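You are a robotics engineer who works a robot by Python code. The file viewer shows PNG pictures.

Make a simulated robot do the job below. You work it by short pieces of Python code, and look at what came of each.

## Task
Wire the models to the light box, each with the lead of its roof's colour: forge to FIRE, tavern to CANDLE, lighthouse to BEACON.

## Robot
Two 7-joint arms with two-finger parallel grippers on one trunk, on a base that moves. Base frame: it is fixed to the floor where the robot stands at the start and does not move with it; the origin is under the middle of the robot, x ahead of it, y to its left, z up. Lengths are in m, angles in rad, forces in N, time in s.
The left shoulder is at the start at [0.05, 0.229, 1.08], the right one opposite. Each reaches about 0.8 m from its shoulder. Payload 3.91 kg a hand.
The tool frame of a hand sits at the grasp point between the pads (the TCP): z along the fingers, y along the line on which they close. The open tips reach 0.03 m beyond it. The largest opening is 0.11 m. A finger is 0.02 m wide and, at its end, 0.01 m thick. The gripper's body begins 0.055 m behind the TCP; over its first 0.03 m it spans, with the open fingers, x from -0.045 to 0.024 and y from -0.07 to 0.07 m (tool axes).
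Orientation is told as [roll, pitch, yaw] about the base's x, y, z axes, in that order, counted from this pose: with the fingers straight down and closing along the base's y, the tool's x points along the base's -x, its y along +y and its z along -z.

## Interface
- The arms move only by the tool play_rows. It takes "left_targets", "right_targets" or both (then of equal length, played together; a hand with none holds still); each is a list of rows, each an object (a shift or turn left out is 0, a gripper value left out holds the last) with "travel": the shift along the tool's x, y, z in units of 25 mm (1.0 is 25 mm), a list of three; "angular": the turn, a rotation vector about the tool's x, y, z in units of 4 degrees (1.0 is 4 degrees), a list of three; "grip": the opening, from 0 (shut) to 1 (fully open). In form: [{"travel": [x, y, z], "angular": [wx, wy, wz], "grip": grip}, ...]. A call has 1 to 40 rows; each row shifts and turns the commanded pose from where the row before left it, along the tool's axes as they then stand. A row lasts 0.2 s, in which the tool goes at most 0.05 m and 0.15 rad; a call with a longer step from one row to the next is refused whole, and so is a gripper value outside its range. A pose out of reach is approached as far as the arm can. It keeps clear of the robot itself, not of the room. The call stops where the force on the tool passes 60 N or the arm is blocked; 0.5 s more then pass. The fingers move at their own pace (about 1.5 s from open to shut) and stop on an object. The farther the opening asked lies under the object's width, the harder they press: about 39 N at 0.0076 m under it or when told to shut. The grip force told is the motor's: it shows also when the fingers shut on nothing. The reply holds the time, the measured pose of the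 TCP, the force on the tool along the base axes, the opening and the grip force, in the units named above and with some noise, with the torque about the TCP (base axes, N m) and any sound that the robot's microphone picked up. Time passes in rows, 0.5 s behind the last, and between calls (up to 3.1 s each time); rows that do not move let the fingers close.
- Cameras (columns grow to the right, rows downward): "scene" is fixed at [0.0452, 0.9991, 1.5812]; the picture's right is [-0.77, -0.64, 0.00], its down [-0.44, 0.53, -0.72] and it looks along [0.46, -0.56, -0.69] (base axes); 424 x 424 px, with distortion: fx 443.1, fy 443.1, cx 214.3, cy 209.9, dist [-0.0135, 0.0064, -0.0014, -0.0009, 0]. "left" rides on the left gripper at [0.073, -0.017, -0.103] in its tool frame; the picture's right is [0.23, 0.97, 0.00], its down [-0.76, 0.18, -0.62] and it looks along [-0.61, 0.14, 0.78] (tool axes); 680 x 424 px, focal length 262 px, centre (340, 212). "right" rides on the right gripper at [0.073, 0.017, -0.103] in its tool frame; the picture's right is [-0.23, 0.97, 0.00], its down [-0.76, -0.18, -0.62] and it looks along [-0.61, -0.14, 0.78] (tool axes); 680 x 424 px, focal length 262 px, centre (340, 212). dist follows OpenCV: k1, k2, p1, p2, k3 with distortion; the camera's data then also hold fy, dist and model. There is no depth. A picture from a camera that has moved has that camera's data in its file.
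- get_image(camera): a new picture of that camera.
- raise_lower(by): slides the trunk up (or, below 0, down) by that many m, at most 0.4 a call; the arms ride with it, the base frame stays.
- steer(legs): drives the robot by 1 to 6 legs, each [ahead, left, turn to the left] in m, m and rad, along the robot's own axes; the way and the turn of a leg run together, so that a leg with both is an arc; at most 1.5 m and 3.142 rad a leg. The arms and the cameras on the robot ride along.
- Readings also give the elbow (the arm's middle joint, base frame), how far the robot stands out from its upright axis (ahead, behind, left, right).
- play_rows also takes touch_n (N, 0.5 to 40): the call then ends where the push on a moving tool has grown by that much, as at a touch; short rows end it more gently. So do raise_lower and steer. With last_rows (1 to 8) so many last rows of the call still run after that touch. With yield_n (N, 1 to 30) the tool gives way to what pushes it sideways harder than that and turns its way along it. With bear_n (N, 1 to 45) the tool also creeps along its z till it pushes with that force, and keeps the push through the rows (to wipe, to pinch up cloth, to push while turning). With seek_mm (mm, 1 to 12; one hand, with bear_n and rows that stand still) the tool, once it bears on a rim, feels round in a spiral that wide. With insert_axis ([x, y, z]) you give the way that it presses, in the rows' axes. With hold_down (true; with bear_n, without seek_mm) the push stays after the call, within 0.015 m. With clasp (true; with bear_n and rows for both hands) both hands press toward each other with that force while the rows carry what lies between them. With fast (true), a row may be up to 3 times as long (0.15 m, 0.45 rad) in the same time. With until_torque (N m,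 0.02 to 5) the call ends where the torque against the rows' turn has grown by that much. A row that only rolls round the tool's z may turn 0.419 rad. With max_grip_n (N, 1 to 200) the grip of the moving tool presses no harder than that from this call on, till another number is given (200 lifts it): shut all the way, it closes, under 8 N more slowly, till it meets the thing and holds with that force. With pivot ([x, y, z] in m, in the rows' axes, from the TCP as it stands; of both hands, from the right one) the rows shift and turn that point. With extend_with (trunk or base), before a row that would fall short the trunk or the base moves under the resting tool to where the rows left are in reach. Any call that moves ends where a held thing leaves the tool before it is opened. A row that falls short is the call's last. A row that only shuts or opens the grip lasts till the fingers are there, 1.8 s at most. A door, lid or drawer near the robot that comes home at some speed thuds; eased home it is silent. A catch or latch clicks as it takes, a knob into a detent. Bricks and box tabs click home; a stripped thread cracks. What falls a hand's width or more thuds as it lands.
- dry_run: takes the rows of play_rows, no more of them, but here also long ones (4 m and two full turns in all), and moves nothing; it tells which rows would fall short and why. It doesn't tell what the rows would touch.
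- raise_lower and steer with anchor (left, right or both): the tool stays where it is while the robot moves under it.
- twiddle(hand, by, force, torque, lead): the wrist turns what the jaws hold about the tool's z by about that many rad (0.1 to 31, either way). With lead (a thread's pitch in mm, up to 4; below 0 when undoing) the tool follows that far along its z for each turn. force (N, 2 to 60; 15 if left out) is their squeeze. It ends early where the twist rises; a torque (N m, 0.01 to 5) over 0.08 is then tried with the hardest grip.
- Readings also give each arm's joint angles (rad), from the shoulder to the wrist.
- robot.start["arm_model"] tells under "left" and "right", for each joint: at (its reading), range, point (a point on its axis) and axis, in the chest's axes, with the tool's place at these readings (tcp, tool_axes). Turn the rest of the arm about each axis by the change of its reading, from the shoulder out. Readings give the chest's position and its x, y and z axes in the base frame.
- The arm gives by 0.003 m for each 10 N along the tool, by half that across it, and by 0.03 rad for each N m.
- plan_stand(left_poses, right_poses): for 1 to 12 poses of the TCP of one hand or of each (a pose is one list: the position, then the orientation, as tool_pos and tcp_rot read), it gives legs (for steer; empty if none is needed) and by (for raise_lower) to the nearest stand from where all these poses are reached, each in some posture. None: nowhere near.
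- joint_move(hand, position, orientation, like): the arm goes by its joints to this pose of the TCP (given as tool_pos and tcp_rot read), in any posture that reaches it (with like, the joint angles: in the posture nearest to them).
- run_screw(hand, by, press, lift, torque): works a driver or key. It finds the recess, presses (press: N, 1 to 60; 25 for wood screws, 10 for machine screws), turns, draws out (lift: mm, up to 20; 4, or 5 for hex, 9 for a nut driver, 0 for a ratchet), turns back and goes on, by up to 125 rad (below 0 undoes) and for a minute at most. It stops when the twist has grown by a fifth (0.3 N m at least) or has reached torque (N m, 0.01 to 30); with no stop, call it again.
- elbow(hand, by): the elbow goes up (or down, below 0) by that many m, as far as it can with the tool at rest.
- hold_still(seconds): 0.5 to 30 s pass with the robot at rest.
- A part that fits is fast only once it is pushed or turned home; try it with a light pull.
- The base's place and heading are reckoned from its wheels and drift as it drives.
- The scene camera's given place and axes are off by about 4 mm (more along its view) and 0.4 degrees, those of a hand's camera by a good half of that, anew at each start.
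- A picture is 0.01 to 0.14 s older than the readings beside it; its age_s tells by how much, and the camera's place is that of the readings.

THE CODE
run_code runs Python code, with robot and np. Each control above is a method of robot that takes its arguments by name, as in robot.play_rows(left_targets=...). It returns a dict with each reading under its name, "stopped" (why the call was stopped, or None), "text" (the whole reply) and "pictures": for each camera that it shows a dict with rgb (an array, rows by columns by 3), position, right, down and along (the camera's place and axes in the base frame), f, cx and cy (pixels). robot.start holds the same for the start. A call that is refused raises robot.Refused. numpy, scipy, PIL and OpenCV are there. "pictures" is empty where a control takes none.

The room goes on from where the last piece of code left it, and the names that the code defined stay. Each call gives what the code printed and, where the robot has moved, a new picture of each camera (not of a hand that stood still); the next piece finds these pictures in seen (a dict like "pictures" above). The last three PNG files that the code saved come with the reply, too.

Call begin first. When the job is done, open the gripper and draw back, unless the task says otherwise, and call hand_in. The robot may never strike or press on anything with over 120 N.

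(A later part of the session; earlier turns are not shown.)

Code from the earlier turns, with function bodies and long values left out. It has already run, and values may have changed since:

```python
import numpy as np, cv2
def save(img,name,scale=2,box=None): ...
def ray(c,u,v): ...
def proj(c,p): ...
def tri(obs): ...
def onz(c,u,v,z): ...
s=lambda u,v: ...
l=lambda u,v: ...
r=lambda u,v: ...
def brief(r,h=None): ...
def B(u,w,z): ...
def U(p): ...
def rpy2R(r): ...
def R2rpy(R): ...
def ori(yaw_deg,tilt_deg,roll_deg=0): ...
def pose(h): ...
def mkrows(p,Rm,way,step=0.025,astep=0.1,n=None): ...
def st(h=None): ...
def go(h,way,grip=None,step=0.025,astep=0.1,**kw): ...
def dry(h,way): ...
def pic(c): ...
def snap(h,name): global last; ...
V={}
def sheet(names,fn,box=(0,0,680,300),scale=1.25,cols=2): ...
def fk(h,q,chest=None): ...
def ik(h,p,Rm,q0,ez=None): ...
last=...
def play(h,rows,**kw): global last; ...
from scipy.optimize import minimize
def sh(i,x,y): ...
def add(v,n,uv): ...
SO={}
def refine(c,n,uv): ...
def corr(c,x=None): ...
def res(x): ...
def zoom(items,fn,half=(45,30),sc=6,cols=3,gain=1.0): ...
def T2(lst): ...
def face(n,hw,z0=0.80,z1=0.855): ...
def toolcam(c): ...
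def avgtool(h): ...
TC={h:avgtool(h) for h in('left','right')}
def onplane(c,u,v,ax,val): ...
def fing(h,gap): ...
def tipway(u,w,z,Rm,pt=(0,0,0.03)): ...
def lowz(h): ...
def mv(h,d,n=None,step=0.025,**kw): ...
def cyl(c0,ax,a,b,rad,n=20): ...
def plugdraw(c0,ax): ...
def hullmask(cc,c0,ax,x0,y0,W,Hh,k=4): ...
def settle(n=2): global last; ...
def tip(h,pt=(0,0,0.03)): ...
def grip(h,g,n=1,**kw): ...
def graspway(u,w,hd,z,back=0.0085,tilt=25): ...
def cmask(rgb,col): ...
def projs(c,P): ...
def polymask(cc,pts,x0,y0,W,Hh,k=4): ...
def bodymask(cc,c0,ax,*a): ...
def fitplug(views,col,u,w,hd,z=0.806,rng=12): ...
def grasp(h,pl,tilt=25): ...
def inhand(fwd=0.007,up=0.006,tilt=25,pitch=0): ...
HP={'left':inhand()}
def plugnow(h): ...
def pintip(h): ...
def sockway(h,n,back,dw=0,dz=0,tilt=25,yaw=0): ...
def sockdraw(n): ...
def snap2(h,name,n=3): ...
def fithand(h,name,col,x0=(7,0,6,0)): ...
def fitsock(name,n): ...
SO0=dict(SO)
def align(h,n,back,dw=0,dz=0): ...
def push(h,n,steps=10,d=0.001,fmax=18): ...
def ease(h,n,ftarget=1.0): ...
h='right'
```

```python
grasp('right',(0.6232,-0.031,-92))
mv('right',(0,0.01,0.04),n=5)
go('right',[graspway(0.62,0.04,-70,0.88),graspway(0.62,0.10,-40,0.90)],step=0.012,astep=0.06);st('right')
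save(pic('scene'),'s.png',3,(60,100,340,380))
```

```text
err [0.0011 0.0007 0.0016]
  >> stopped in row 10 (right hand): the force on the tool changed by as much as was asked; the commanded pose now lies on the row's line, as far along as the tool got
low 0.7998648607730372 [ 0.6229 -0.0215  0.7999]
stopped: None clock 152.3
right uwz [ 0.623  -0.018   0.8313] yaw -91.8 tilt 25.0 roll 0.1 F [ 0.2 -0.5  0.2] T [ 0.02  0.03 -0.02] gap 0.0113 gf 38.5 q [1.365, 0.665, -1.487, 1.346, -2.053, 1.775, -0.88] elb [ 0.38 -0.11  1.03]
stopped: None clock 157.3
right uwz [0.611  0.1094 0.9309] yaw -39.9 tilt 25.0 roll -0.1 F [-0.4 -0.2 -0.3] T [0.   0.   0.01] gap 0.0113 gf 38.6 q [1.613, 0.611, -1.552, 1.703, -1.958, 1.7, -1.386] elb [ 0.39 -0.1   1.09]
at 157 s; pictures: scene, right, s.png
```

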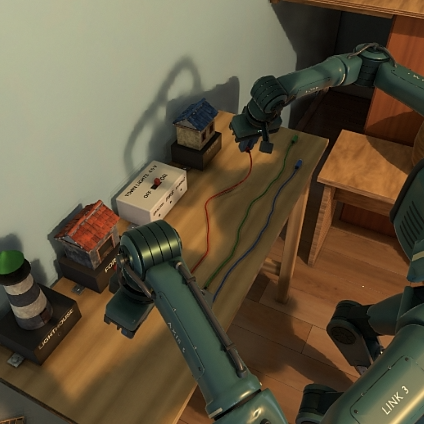

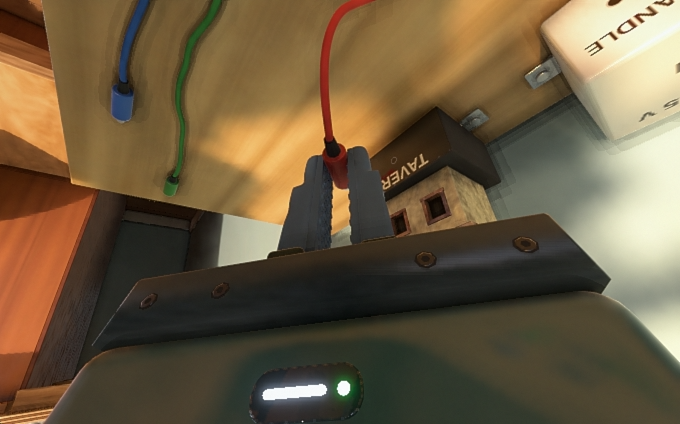

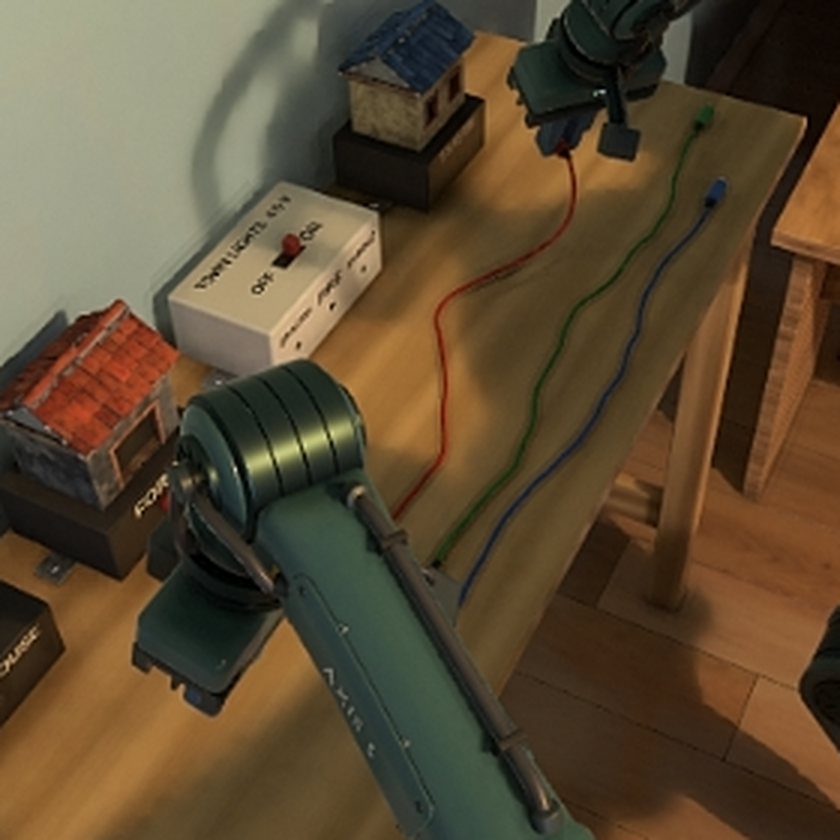

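```python
PARKL=(B(0.42,0.70,0.96),ori(-30,15))
dry('left',PARKL)
go('left',PARKL,grip=1.0);st('left')
go('right',[graspway(0.64,0.16,-15,0.91),graspway(0.66,0.22,0,0.90)],step=0.012,astep=0.06);st('right')
save(pic('scene'),'s.png',3,(60,100,340,380))
```

```text
left 4 every row is in reach
stopped: None clock 159.0
left uwz [0.4204 0.7014 0.9619] yaw -29.8 tilt 15.0 roll -0.2 F [ 1.   0.1 -0.1] T [ 0.01 -0.    0.  ] gap 0.1101 gf 0.1 q [1.316, 1.73, -1.11, 2.142, 1.744, -1.463, -0.089] elb [0.1  0.83 1.1 ]
stopped: None clock 162.2
right uwz [0.649  0.2202 0.9336] yaw 0.1 tilt 25.2 roll -0.4 F [0.  1.3 0.6] T [ 0.01 -0.01 -0.01] gap 0.0113 gf 39.3 q [1.606, 0.412, -1.538, 1.539, -1.941, 1.438, -1.995] elb [ 0.42 -0.04  1.09]
at 162 s; pictures: scene, right, left, s.png
```

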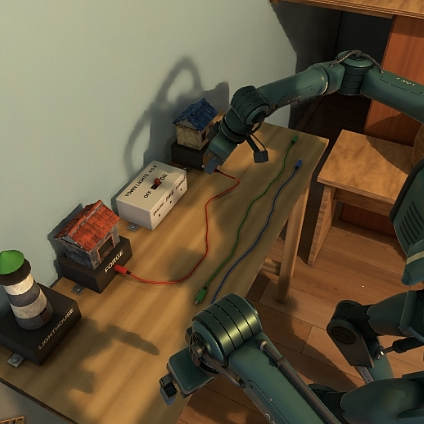

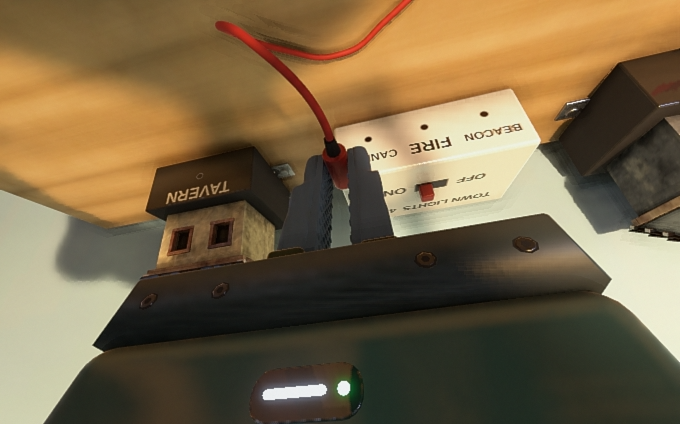

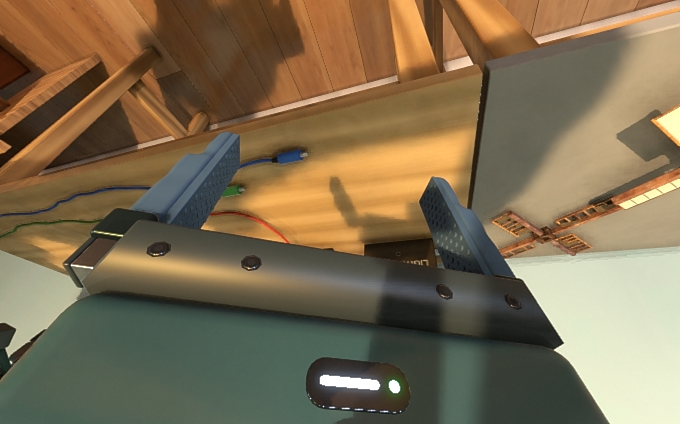

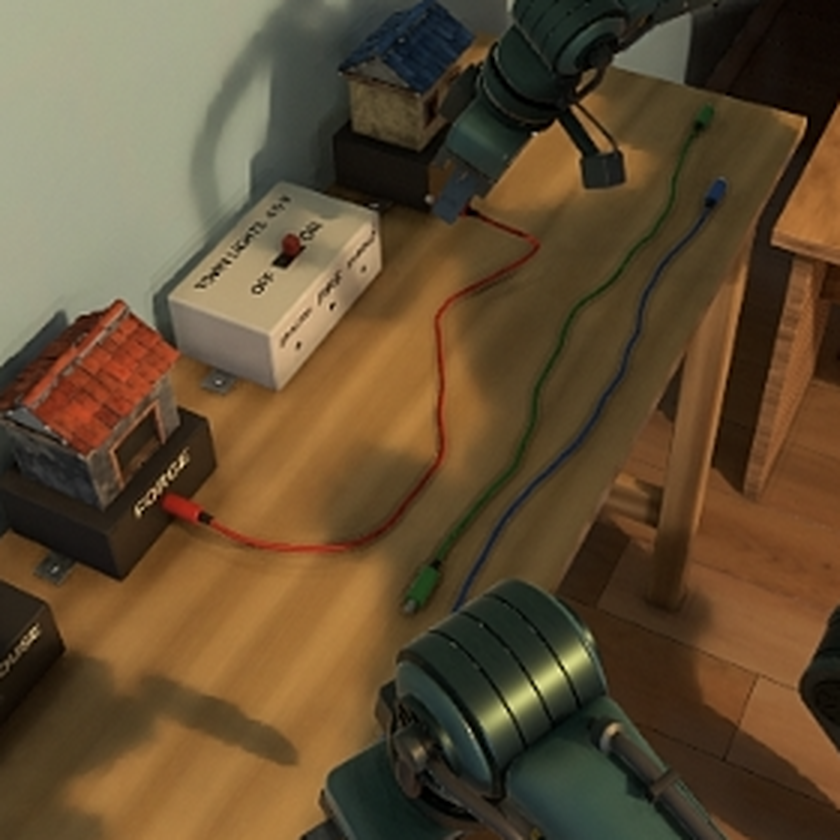

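```python
def fithand(h,name,col,x0=(8,0,6,0)):
    cc=TC[h];X0,Y0,W,Hh=300,130,80,90;m=cmask(V[name]['rgb'][Y0:Y0+Hh,X0:X0+W],col)
    def model(x):
        c0,ax=inhand(x[0]/1000,x[2]/1000,pitch=x[3]);c0=c0+[0,x[1]/1000,0];return c0,ax
    sg=-1 if h=='left' else 1
    occ=polymask(cc,[np.array([a,sg*(0.0056+b),z]) for a in(-.01,.01) for b in(0,.01) for z in(-.02,.024)],X0,Y0,W,Hh)
    occ=cv2.dilate(occ,np.ones((3,3)))
    def f(x):
        c0,ax=model(x);hm=bodymask(cc,c0,ax,X0,Y0,W,Hh)
        return -(hm*(2*m-1)*(1-occ)).sum()+3*((x[0]-x0[0])/1.5)**2+3*((x[2]-x0[2])/0.7)**2+3*((x[3]-x0[3])/2)**2
    x=np.array(x0,float)
    for _ in range(3): x=minimize(f,x,method='Nelder-Mead',options={'initial_simplex':np.vstack([x,x+np.diag([1,1,.7,2])]),'xatol':.03,'fatol':.1}).x
    print('in hand fwd,lat,up,pitch',x.round(2));HP[h]=model(x);return x
HP['right']=inhand(0.0085)
def look(h,n,col):
    snap2(h,'hv');x=fithand(h,'hv',col);SO[n]=SO0[n];SO[n]=fitsock('hv',n)
    print('pin-socket',U(pintip(h)-SO[n])*1000)
    zoom([('hv',(340,180),plugdraw(*plugnow(h))+sockdraw(n)),('hv',(340,180))],'a.png',half=(40,45),sc=9,gain=1.4)
go('right',[graspway(0.675,0.27,0,0.87),sockway('right','fire',0.015,dw=0.006)],step=0.010,astep=0.06);st('right')
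look('right','fire','red')
```

```text
stopped: None clock 165.3
right uwz [0.6836 0.2959 0.8494] yaw -0.3 tilt 25.3 roll 0.3 F [ 0.   0.2 -0.2] T [ 0.01 -0.02  0.02] gap 0.0113 gf 38.8 q [1.475, 0.126, -1.613, 1.176, -2.035, 1.278, -2.004] elb [0.44 0.05 1.05]
in hand fwd,lat,up,pitch [ 7.05 -0.8   5.43  0.16]
fire shift [-0.     -0.0011  0.    ] px [-1.5  0.3]
pin-socket [-16.7912   5.2262  -1.8077]
at 167 s; pictures: scene, right, a.png
```

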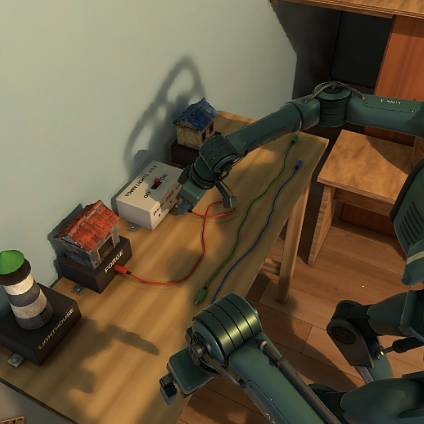

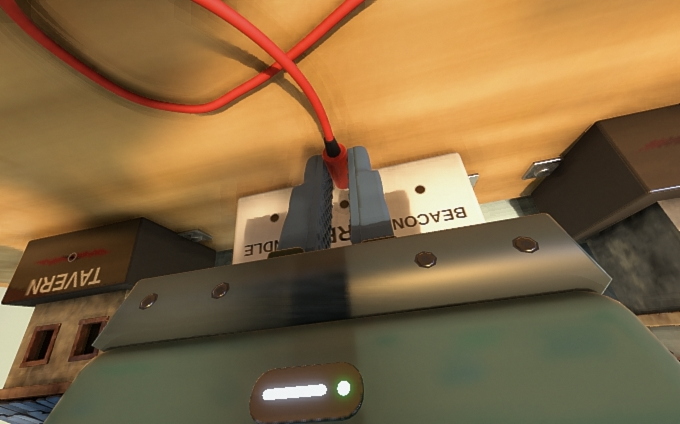

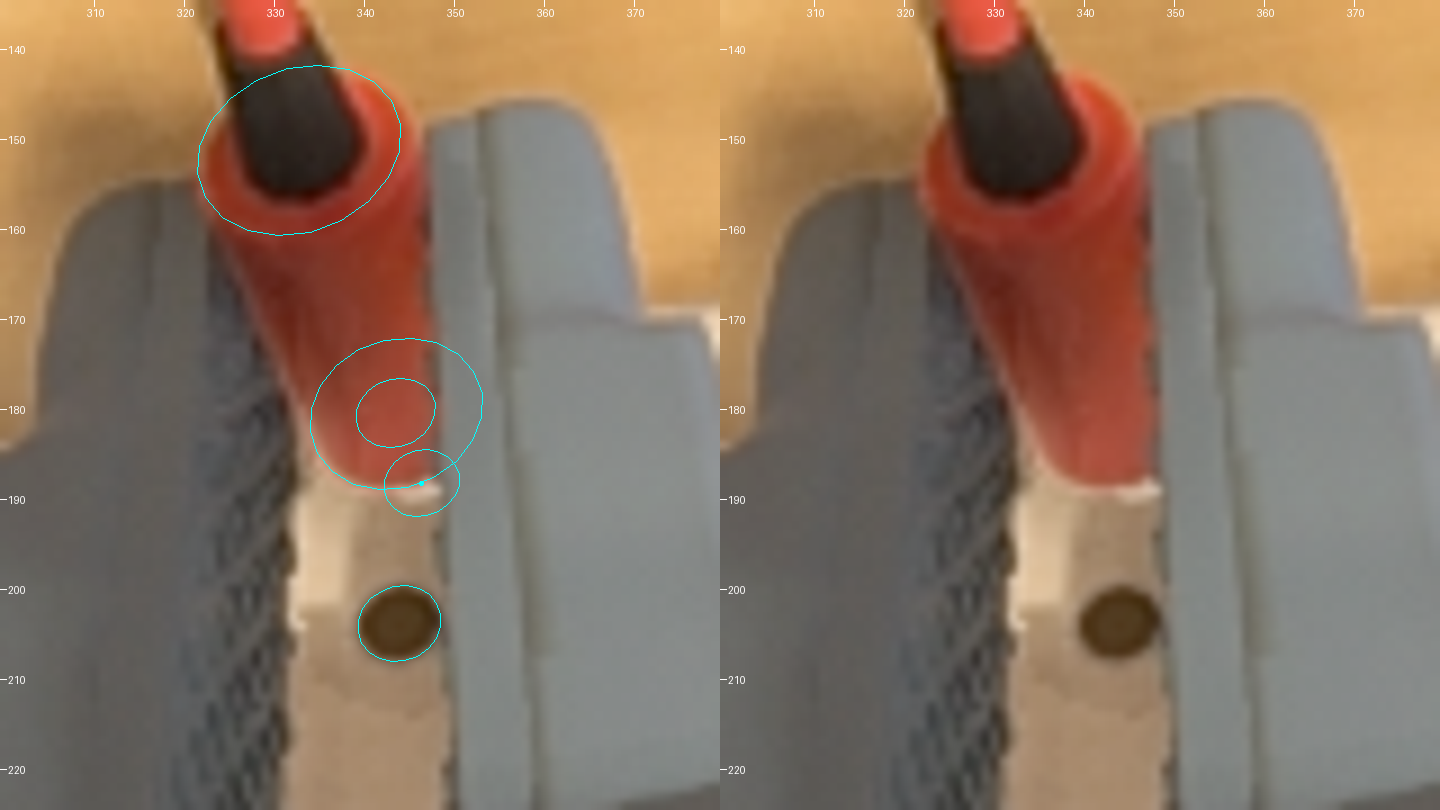

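```python
def insert(h,n):
    align(h,n,0.004)
    mv(h,(0.014,0,0),n=18,touch_n=4);settle();d=U(pintip(h)-SO[n])*1000;print('first touch',d)
    if d[0]<1.8: print('NOT IN');return False
    for i in range(18):
        mv(h,(0.001,0,0),n=2)
        F=U(last[h+'_wrist_force']);print(i,(U(pintip(h)-SO[n])*1000).round(1),'F',F.round(1),'gap',last[h+'_finger_gap'])
        if np.linalg.norm(F)>13: break
    return True
HP['right']=(HP['right'][0]+[0,0.0002,0],HP['right'][1])
insert('right','fire');st('right')
snap2('right','h4',1)
zoom([('hv',(340,180)),('h4',(340,180))],'a.png',half=(40,45),sc=8,gain=1.4)
```

```text
aligned [-4.0495 -0.2878 -0.1068]
  >> stopped in row 13 (right hand): the force on the tool changed by as much as was asked; the commanded pose now lies on the row's line, as far along as the tool got
first touch [3.198  0.0516 0.0888]
0 [3.2 0.  0.1] F [-0.3  1.5 -0.1] gap 0.0113
1 [ 3.2 -0.   0.1] F [-4.2  2.1  0.4] gap 0.0113
2 [ 3.1  0.9 -1. ] F [-5.1  1.5  0.5] gap 0.0113
3 [ 3.2  0.9 -1.1] F [-5.7  1.2  0.2] gap 0.0113
4 [ 5.2  0.1 -0.5] F [-6.7  0.8  0.8] gap 0.0113
5 [ 5.7  0.  -0.6] F [-8.2  1.   2.6] gap 0.0113
6 [ 7.5  0.8 -0.5] F [-6.4  0.9  0.6] gap 0.0113
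  >> heard: snap
7 [9.1 0.6 0.2] F [-7.1  1.   1.2] gap 0.0113
8 [10.6  0.5 -0.8] F [-7.   1.6  0.4] gap 0.0113
9 [11.1  0.6 -0.8] F [-9.  -0.1  0.8] gap 0.0113
10 [10.5  1.2 -1.1] F [-12.    0.8   1.6] gap 0.0113
11 [10.6  1.3 -1. ] F [-16.4  -0.3   1.1] gap 0.0113
stopped: None clock 182.5
right uwz [0.7116 0.2915 0.8509] yaw 0.0 tilt 24.1 roll 0.2 F [-16.4  -0.3   1.1] T [-0.01  0.27 -0.05] gap 0.0113 gf 38.9 q [1.475, 0.07, -1.593, 0.991, -1.981, 1.246, -2.147] elb [0.44 0.06 1.05]
at 183 s; pictures: scene, right, a.png
```

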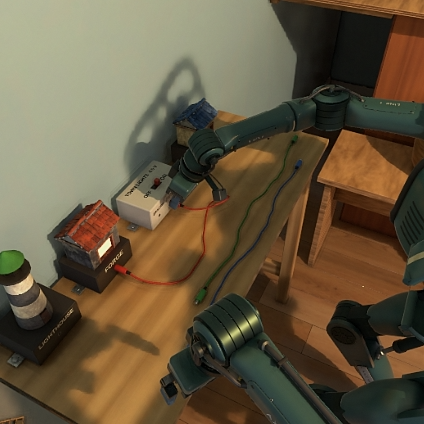

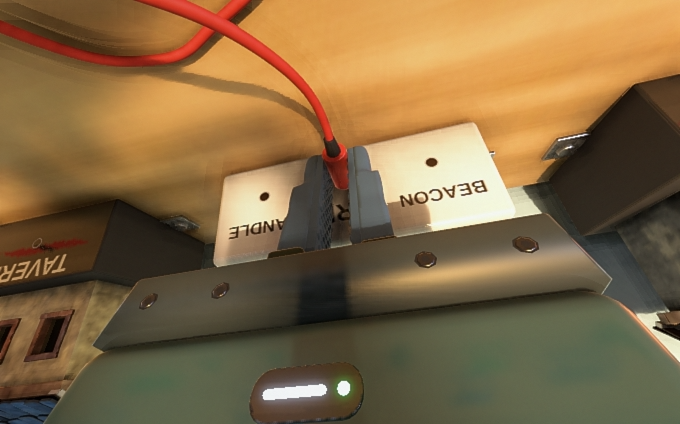

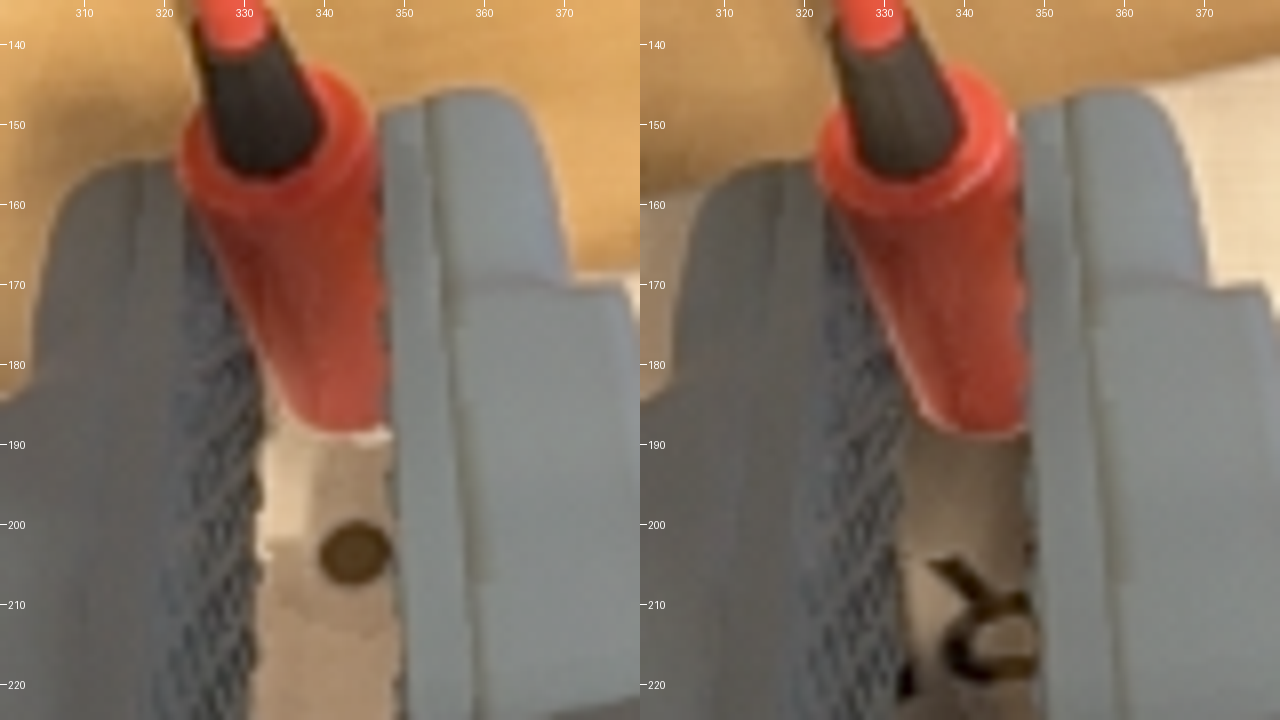

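```python
def release(h,n):
    ease(h,n,1.5);grip(h,0.24);mv(h,(-0.008,0,0.04),n=6);mv(h,(-0.04,0,0.02))
release('right','fire')
snap2('right','c2',1)
zoom([('c2',SO['fire'])],'a.png',half=(90,70),sc=5,gain=1.2)
way=[graspway(0.56,0.10,-45,0.88),graspway(0.50,-0.024,-90,0.84)]
dry('right',way)
go('right',way,grip=0.27);snap2('right','tmp',2);st('right')
pl=fitplug(['tmp'],'blue',0.50,-0.024,-90,rng=16)
```

```text
ease [10.6  1.2 -1.1] [-11.6  -1.1   0. ]
ease [10.6  1.3 -1. ] [-6.   1.1  1.1]
ease [10.6  1.2 -1.1] [-2.8  2.8 -2.1]
ease [10.6  1.3 -1. ] [-0.4  2.3 -0.1]
right 12 every row is in reach
stopped: None clock 196.2
right uwz [ 0.5013 -0.0113  0.8722] yaw -90.4 tilt 25.4 roll 0.5 F [-0.3 -0.  -0.4] T [ 0. -0.  0.] gap 0.0294 gf 0.1 q [1.583, 0.939, -1.703, 1.962, -1.847, 1.827, -0.557] elb [ 0.33 -0.17  1.08]
plug [  0.5054  -0.0209 -90.3421] score 884.09
at 196 s; pictures: scene, right, a.png, fit.png
```

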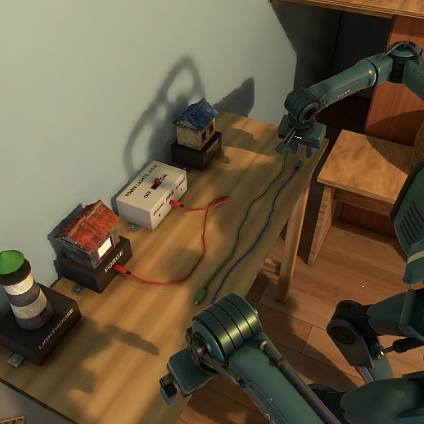

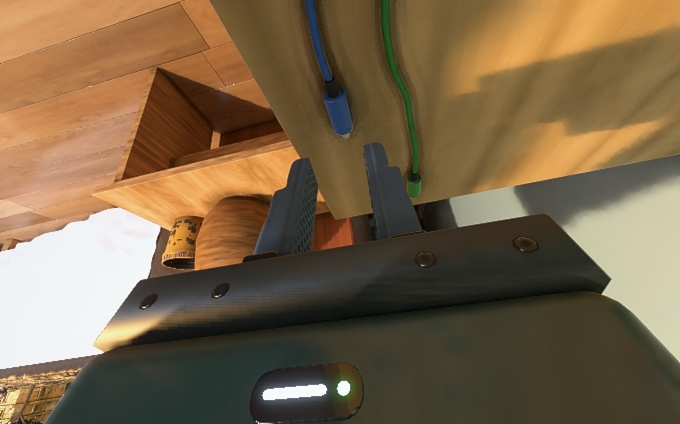

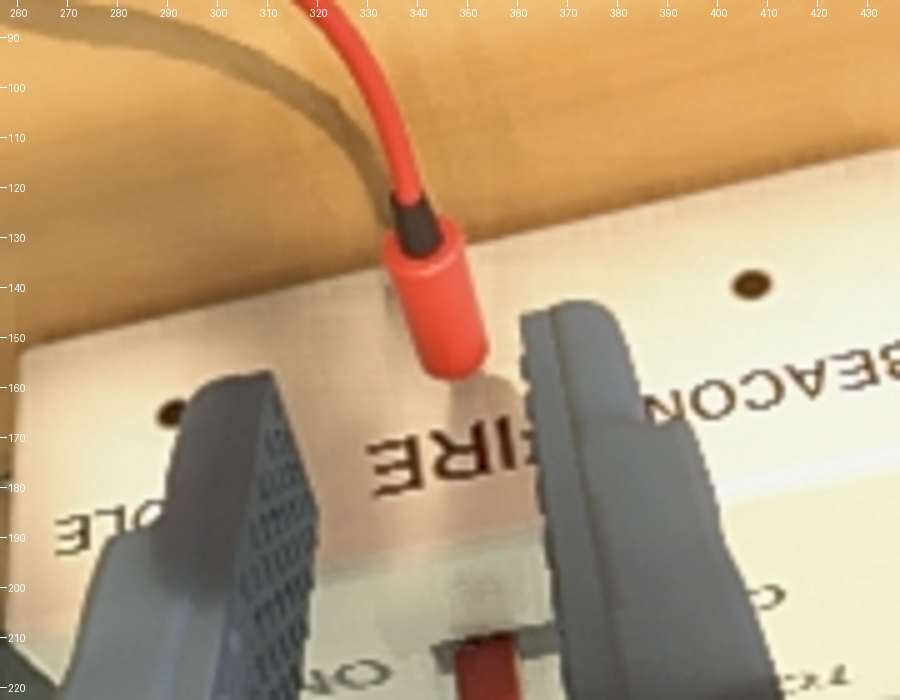

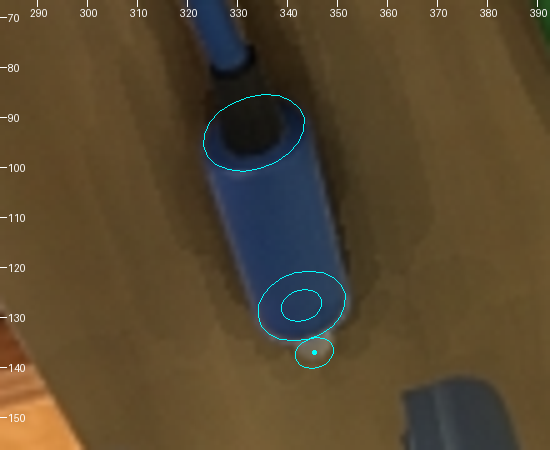

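```python
grasp('right',(0.5056,-0.0215,-90.3))
HP['right']=inhand(0.0075)
mv('right',(0,0.005,0.04),n=5)
go('right',[graspway(0.53,0.0,-75,0.90),graspway(0.60,0.04,-40,0.91),graspway(0.66,0.06,-10,0.88),sockway('right','tavern',0.015,dw=0.006)],step=0.012,astep=0.06);st('right')
look('right','tavern','blue')
save(pic('scene'),'s.png',3,(60,100,340,380))
```

```text
err [ 0.0002 -0.0014  0.0008]
  >> stopped in row 10 (right hand): the force on the tool changed by as much as was asked; the commanded pose now lies on the row's line, as far along as the tool got
low 0.8012125659274606 [ 0.5048 -0.0117  0.8013]
stopped: None clock 203.7
right uwz [ 0.505  -0.0079  0.8328] yaw -90.1 tilt 25.0 roll -0.2 F [-0.4 -0.5 -0.6] T [-0.01 -0.01  0.  ] gap 0.0114 gf 39.1 q [1.504, 0.911, -1.737, 1.915, -1.908, 1.756, -0.548] elb [ 0.34 -0.17  1.06]
stopped: None clock 212.1
right uwz [0.6858 0.0659 0.8518] yaw -0.5 tilt 25.2 roll 0.2 F [ 0.5 -0.   0. ] T [-0.03 -0.    0.04] gap 0.0115 gf 38.9 q [1.534, 0.717, -1.696, 1.477, -1.918, 1.115, -2.271] elb [ 0.38 -0.13  1.07]
in hand fwd,lat,up,pitch [ 7.51 -0.57  5.63  0.89]
tavern shift [ 0.     -0.0001  0.0009] px [0.  1.1]
pin-socket [-14.1534   4.216    0.7034]
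at 214 s; pictures: scene, right, a.png, s.png
```

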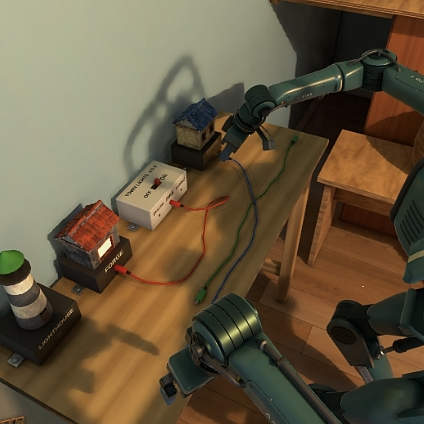

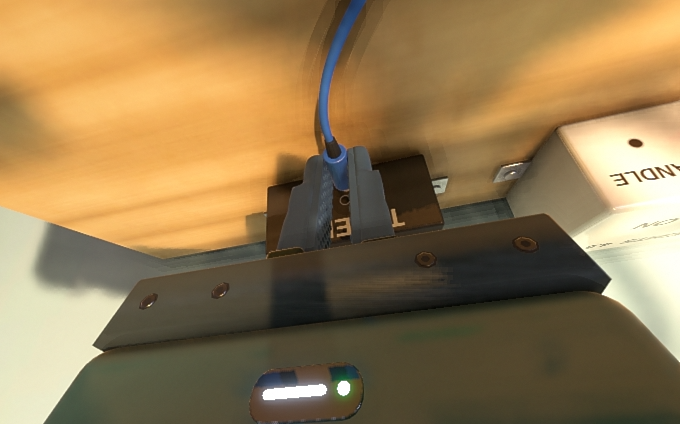

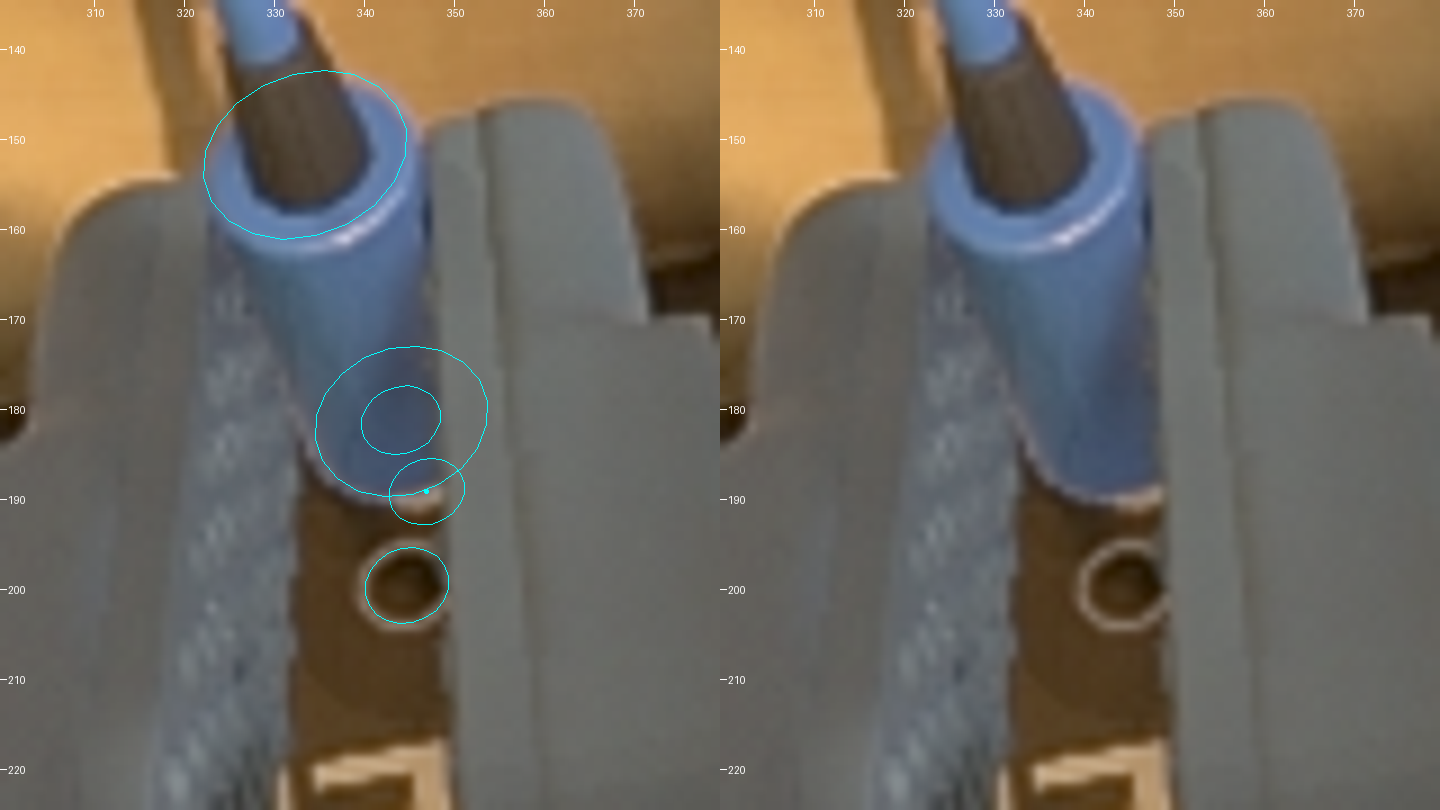

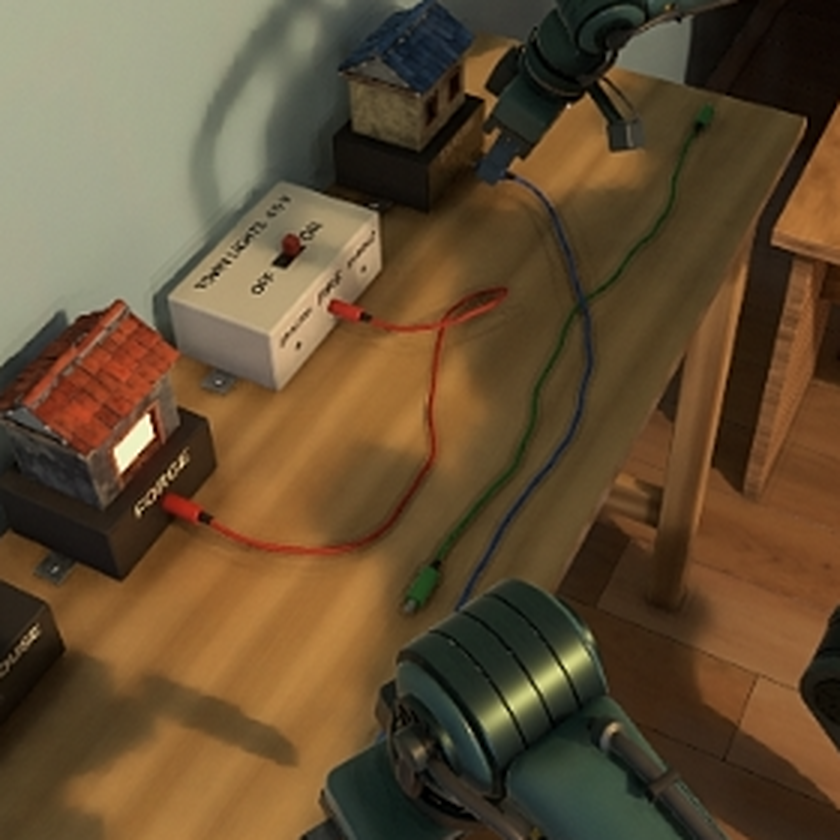

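```python
HP['right']=(HP['right'][0]+ori(0,25).T@B(0,0.0002,0.0003),HP['right'][1])
ok=insert('right','tavern');st('right')
snap2('right','h4',1)
zoom([('hv',(340,180)),('h4',(340,180))],'a.png',half=(40,45),sc=8,gain=1.4)
```

```text
aligned [-3.7082 -0.5063  0.3696]
  >> stopped in row 12 (right hand): the force on the tool changed by as much as was asked; the commanded pose now lies on the row's line, as far along as the tool got
first touch [ 1.2917 -0.2916  1.0345]
NOT IN
stopped: None clock 222.1
right uwz [0.7014 0.0607 0.8519] yaw -0.0 tilt 25.0 roll 0.1 F [-1.4  1.8 -2.1] T [0.05 0.11 0.05] gap 0.0114 gf 39.1 q [1.525, 0.682, -1.686, 1.381, -1.887, 1.1, -2.346] elb [ 0.38 -0.12  1.07]
at 223 s; pictures: scene, right, a.png
```

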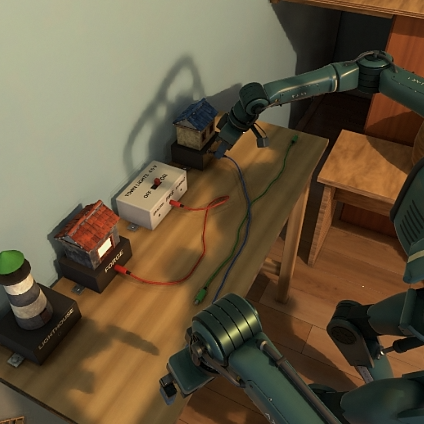

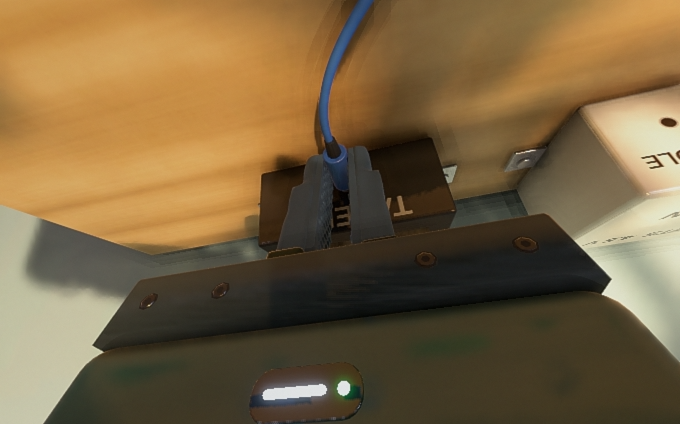

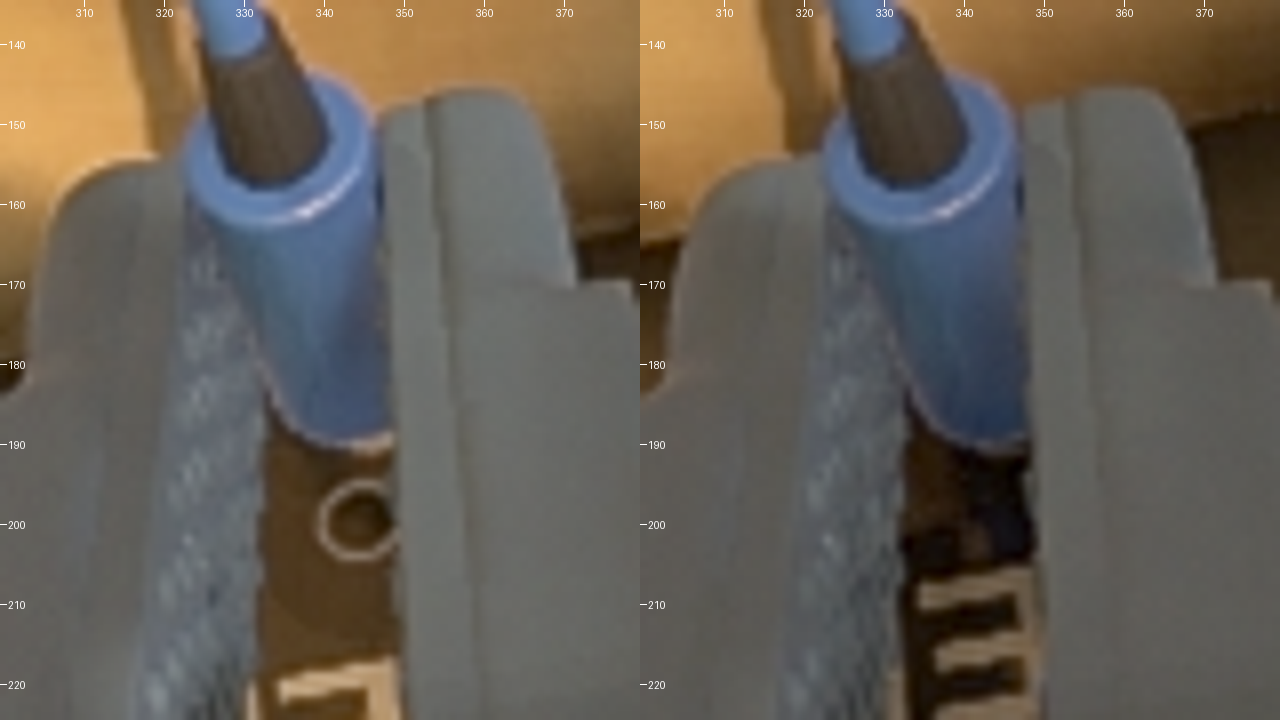

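```python
mv('right',(-0.001,0.0007,-0.0012),n=2);settle();print(U(pintip('right')-SO['tavern'])*1000,U(last['right_wrist_force']))
mv('right',(0.008,0,0),n=12,touch_n=4);settle();print(U(pintip('right')-SO['tavern'])*1000,U(last['right_wrist_force']))
if U(pintip('right')-SO['tavern'])[0]>0.002: push('right','tavern',18,fmax=13)
```

```text
[0.6919 0.3031 0.5966] [0.3752 2.0686 1.85  ]
  >> stopped in row 5 (right hand): the force on the tool changed by as much as was asked; the commanded pose now lies on the row's line, as far along as the tool got
[1.6678 0.4413 0.1798] [0.3711 0.2735 2.5   ]
at 227 s; pictures: scene
```

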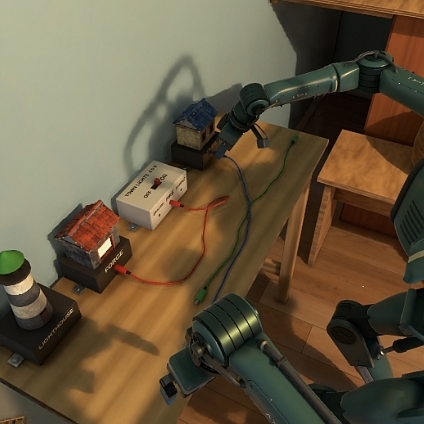

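```python
mv('right',(0,0,0.0004),n=2)
push('right','tavern',18,fmax=13)
```

```text
0 [ 2.9 -0.4 -0.3] F [-2.5  0.7  1.2] T [-0.02  0.   -0.02] gap 0.0114
1 [ 3.2 -0.4 -0.3] F [-4.8 -0.7  0.6] T [-0.03  0.06 -0.03] gap 0.0114
2 [ 4.3  0.4 -0.4] F [-5.4  0.8  0.7] T [-0.03  0.11  0.01] gap 0.0114
3 [ 4.1  0.4 -0.3] F [-7.1 -0.4  1.6] T [-0.02  0.16  0.  ] gap 0.0114
4 [ 4.6  0.4 -0.3] F [-8.5  0.3  0.7] T [ 0.04  0.17 -0.03] gap 0.0114
5 [6.9 0.1 1. ] F [-6.9 -0.7  0.5] T [-0.    0.17 -0.03] gap 0.0114
  >> heard: snap
6 [ 8.  -1.1 -0.2] F [-6.6 -1.4  1. ] T [-0.06  0.17 -0.04] gap 0.0114
7 [9.2 0.6 0.7] F [-6.  -0.3  1. ] T [-0.03  0.12 -0.04] gap 0.0114
8 [9.7 0.6 0.7] F [-9.2 -2.1  1.7] T [-0.01  0.17 -0.02] gap 0.0114
9 [9.7 0.5 0.6] F [-11.9  -0.2   0.8] T [-0.01  0.2  -0.03] gap 0.0114
10 [9.3 0.1 0.7] F [-13.3  -0.9  -0.3] T [-0.06  0.2  -0.04] gap 0.0114
at 234 s; pictures: scene, right
```

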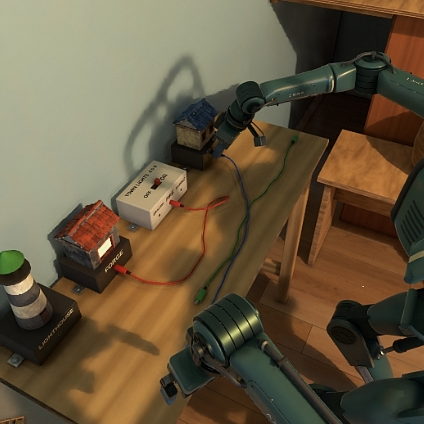

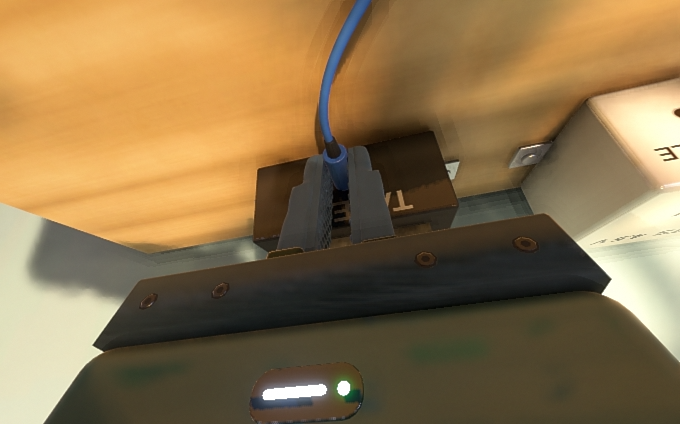

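```python
release('right','tavern')
snap2('right','c3',1)
zoom([('c3',SO['tavern'])],'a.png',half=(90,70),sc=5,gain=1.4)
go('right',(B(0.56,-0.04,0.95),ori(0,20)))
snap2('left','tmp',1)
pl=fitplug(['tmp'],'blue',0.506,0.59,90,rng=16)
way=[graspway(0.48,0.64,30,0.89),graspway(*pl,0.835),graspway(*pl,0.80)]
dry('left',way)
q=np.array([1.3,0.9,-1.3,1.9,1.0,-1.8,2.4])
for ez in(1.0,1.06,1.12): print(ik('left',*graspway(*pl,0.80),q,ez))
```

```text
ease [9.3 0.2 0.6] [-11.1  -0.3  -0.9]
ease [9.2 0.1 0.7] [-5.5 -0.3  1.2]
ease [9.3 0.1 0.7] [-2.3 -0.9 -2.1]
ease [9.3 0.2 0.7] [-0.   0.3 -2.9]
plug [ 0.5061  0.5976 90.6503] score 263.52
left 17 every row is in reach
(array([ 1.16  ,  0.8685, -1.311 ,  1.9067,  1.0587, -1.9655,  2.5285]), np.float64(8.135756701778671e-09), array([0.3286, 0.7471, 1.    ]))
(array([ 1.4844,  0.8806, -1.7158,  1.9067,  1.2319, -1.7702,  2.6208]), np.float64(2.1254753862824574e-08), array([0.341 , 0.7493, 1.0599]))
(array([ 1.7872,  0.8095, -2.1018,  1.9066,  1.3867, -1.5584,  2.6775]), np.float64(3.925821455089993e-08), array([0.3526, 0.7354, 1.1199]))
at 244 s; pictures: scene, right, a.png, fit.png
```

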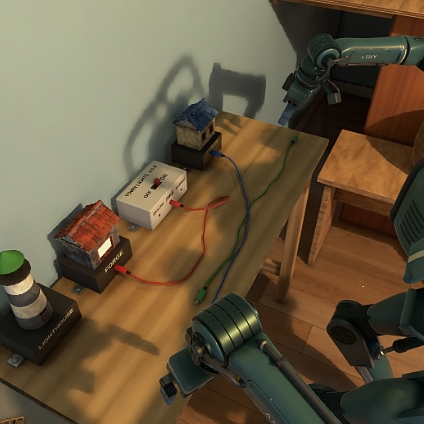

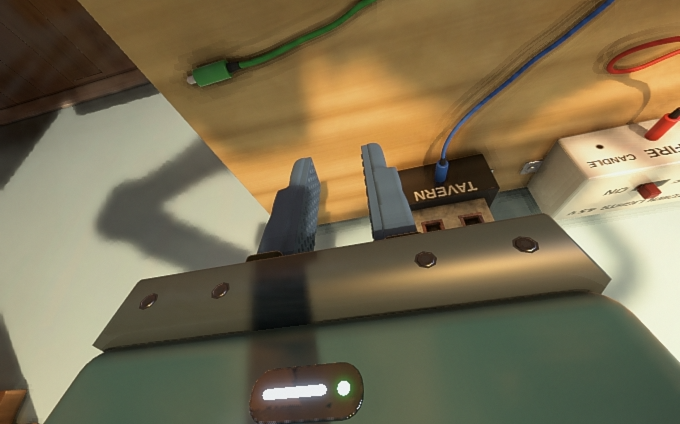

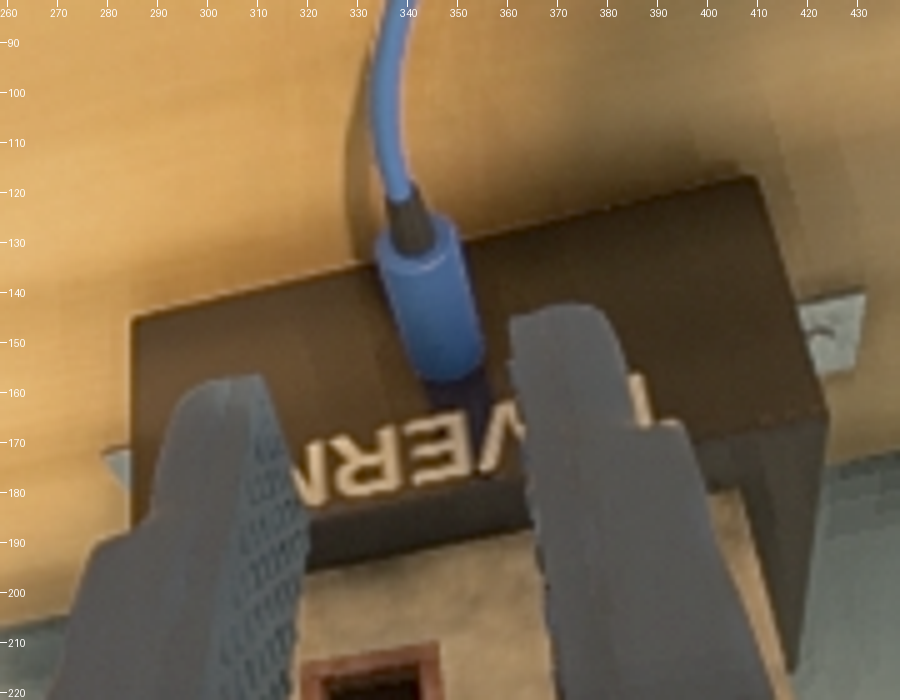

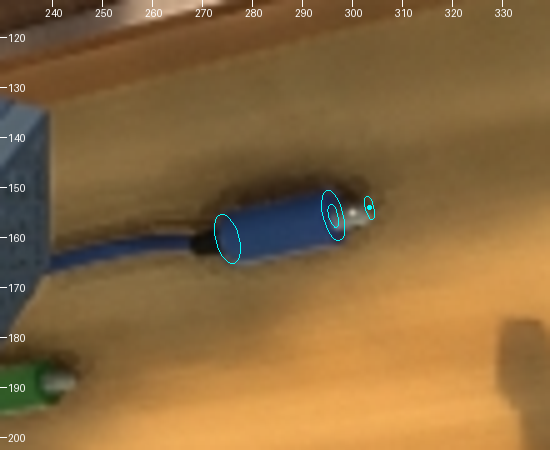

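```python
go('left',way[:2],grip=0.27);snap2('left','tmp',2);st('left')
pl=fitplug(['tmp'],'blue',*pl)
```

```text
stopped: None clock 249.6
left uwz [0.5071 0.586  0.866 ] yaw 90.7 tilt 25.2 roll 0.1 F [-0.1  0.3  0.2] T [0.01 0.01 0.  ] gap 0.0296 gf 0.1 q [1.489, 0.894, -1.597, 1.927, 1.267, -1.885, 2.59] elb [0.34 0.75 1.06]
plug [ 0.5077  0.5985 90.6686] score 719.59
at 250 s; pictures: scene, left, fit.png
```

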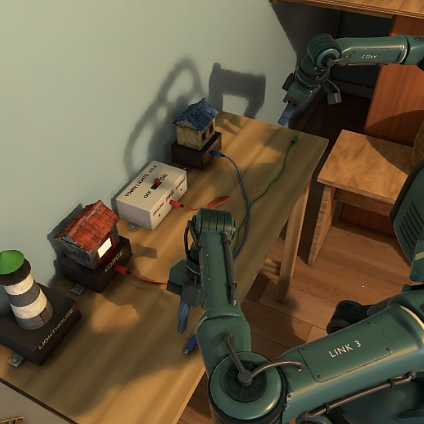

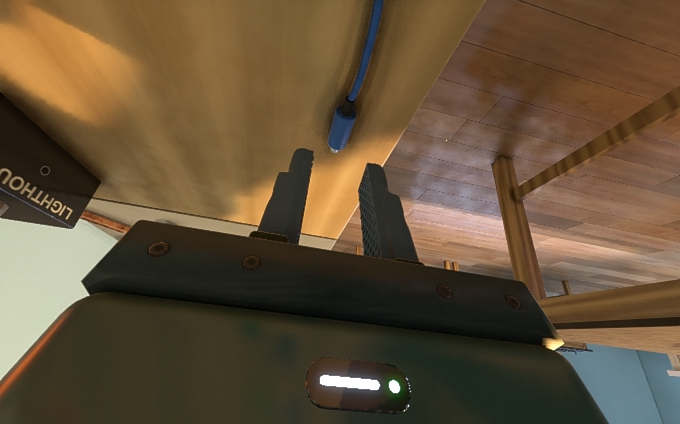

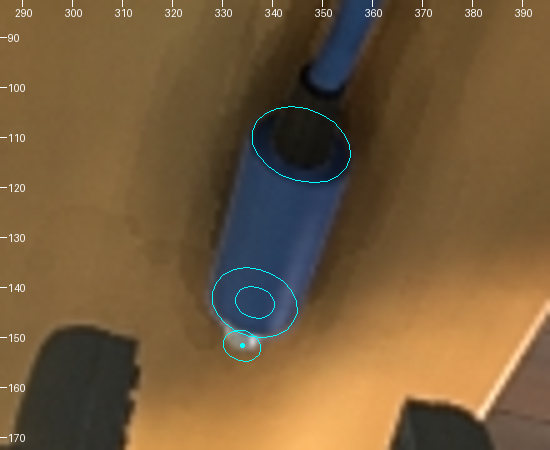

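```python
grasp('left',pl)
HP['left']=inhand(0.0085)
mv('left',(0,-0.01,0.04),n=5)
go('left',[graspway(0.53,0.53,75,0.90),graspway(0.58,0.44,55,0.96),graspway(0.63,0.34,30,0.96)],step=0.012,astep=0.06);st('left')
save(pic('scene'),'s.png',3,(60,100,340,380));save(pic('right'),'r.png',1.5)
```

```text
err [ 0.0011  0.001  -0.001 ]
  >> stopped in row 12 (left hand): the force on the tool changed by as much as was asked; the commanded pose now lies on the row's line, as far along as the tool got
low 0.7997317640253199 [0.5094 0.5911 0.7998]
stopped: None clock 257.1
left uwz [0.5095 0.5876 0.8313] yaw 90.6 tilt 24.8 roll -0.1 F [ 0.2 -0.1  0.6] T [ 0.02 -0.    0.01] gap 0.0114 gf 39.0 q [1.421, 0.888, -1.621, 1.897, 1.201, -1.815, 2.59] elb [0.34 0.75 1.04]
stopped: None clock 264.4
left uwz [0.6203 0.3352 0.9907] yaw 29.9 tilt 25.5 roll -0.1 F [0.3 0.  1.1] T [-0.01 -0.02  0.01] gap 0.0114 gf 39.1 q [1.85, 0.211, -1.689, 1.438, 1.41, -1.62, 1.723] elb [0.43 0.57 1.16]
at 264 s; pictures: scene, left, s.png, r.png
```

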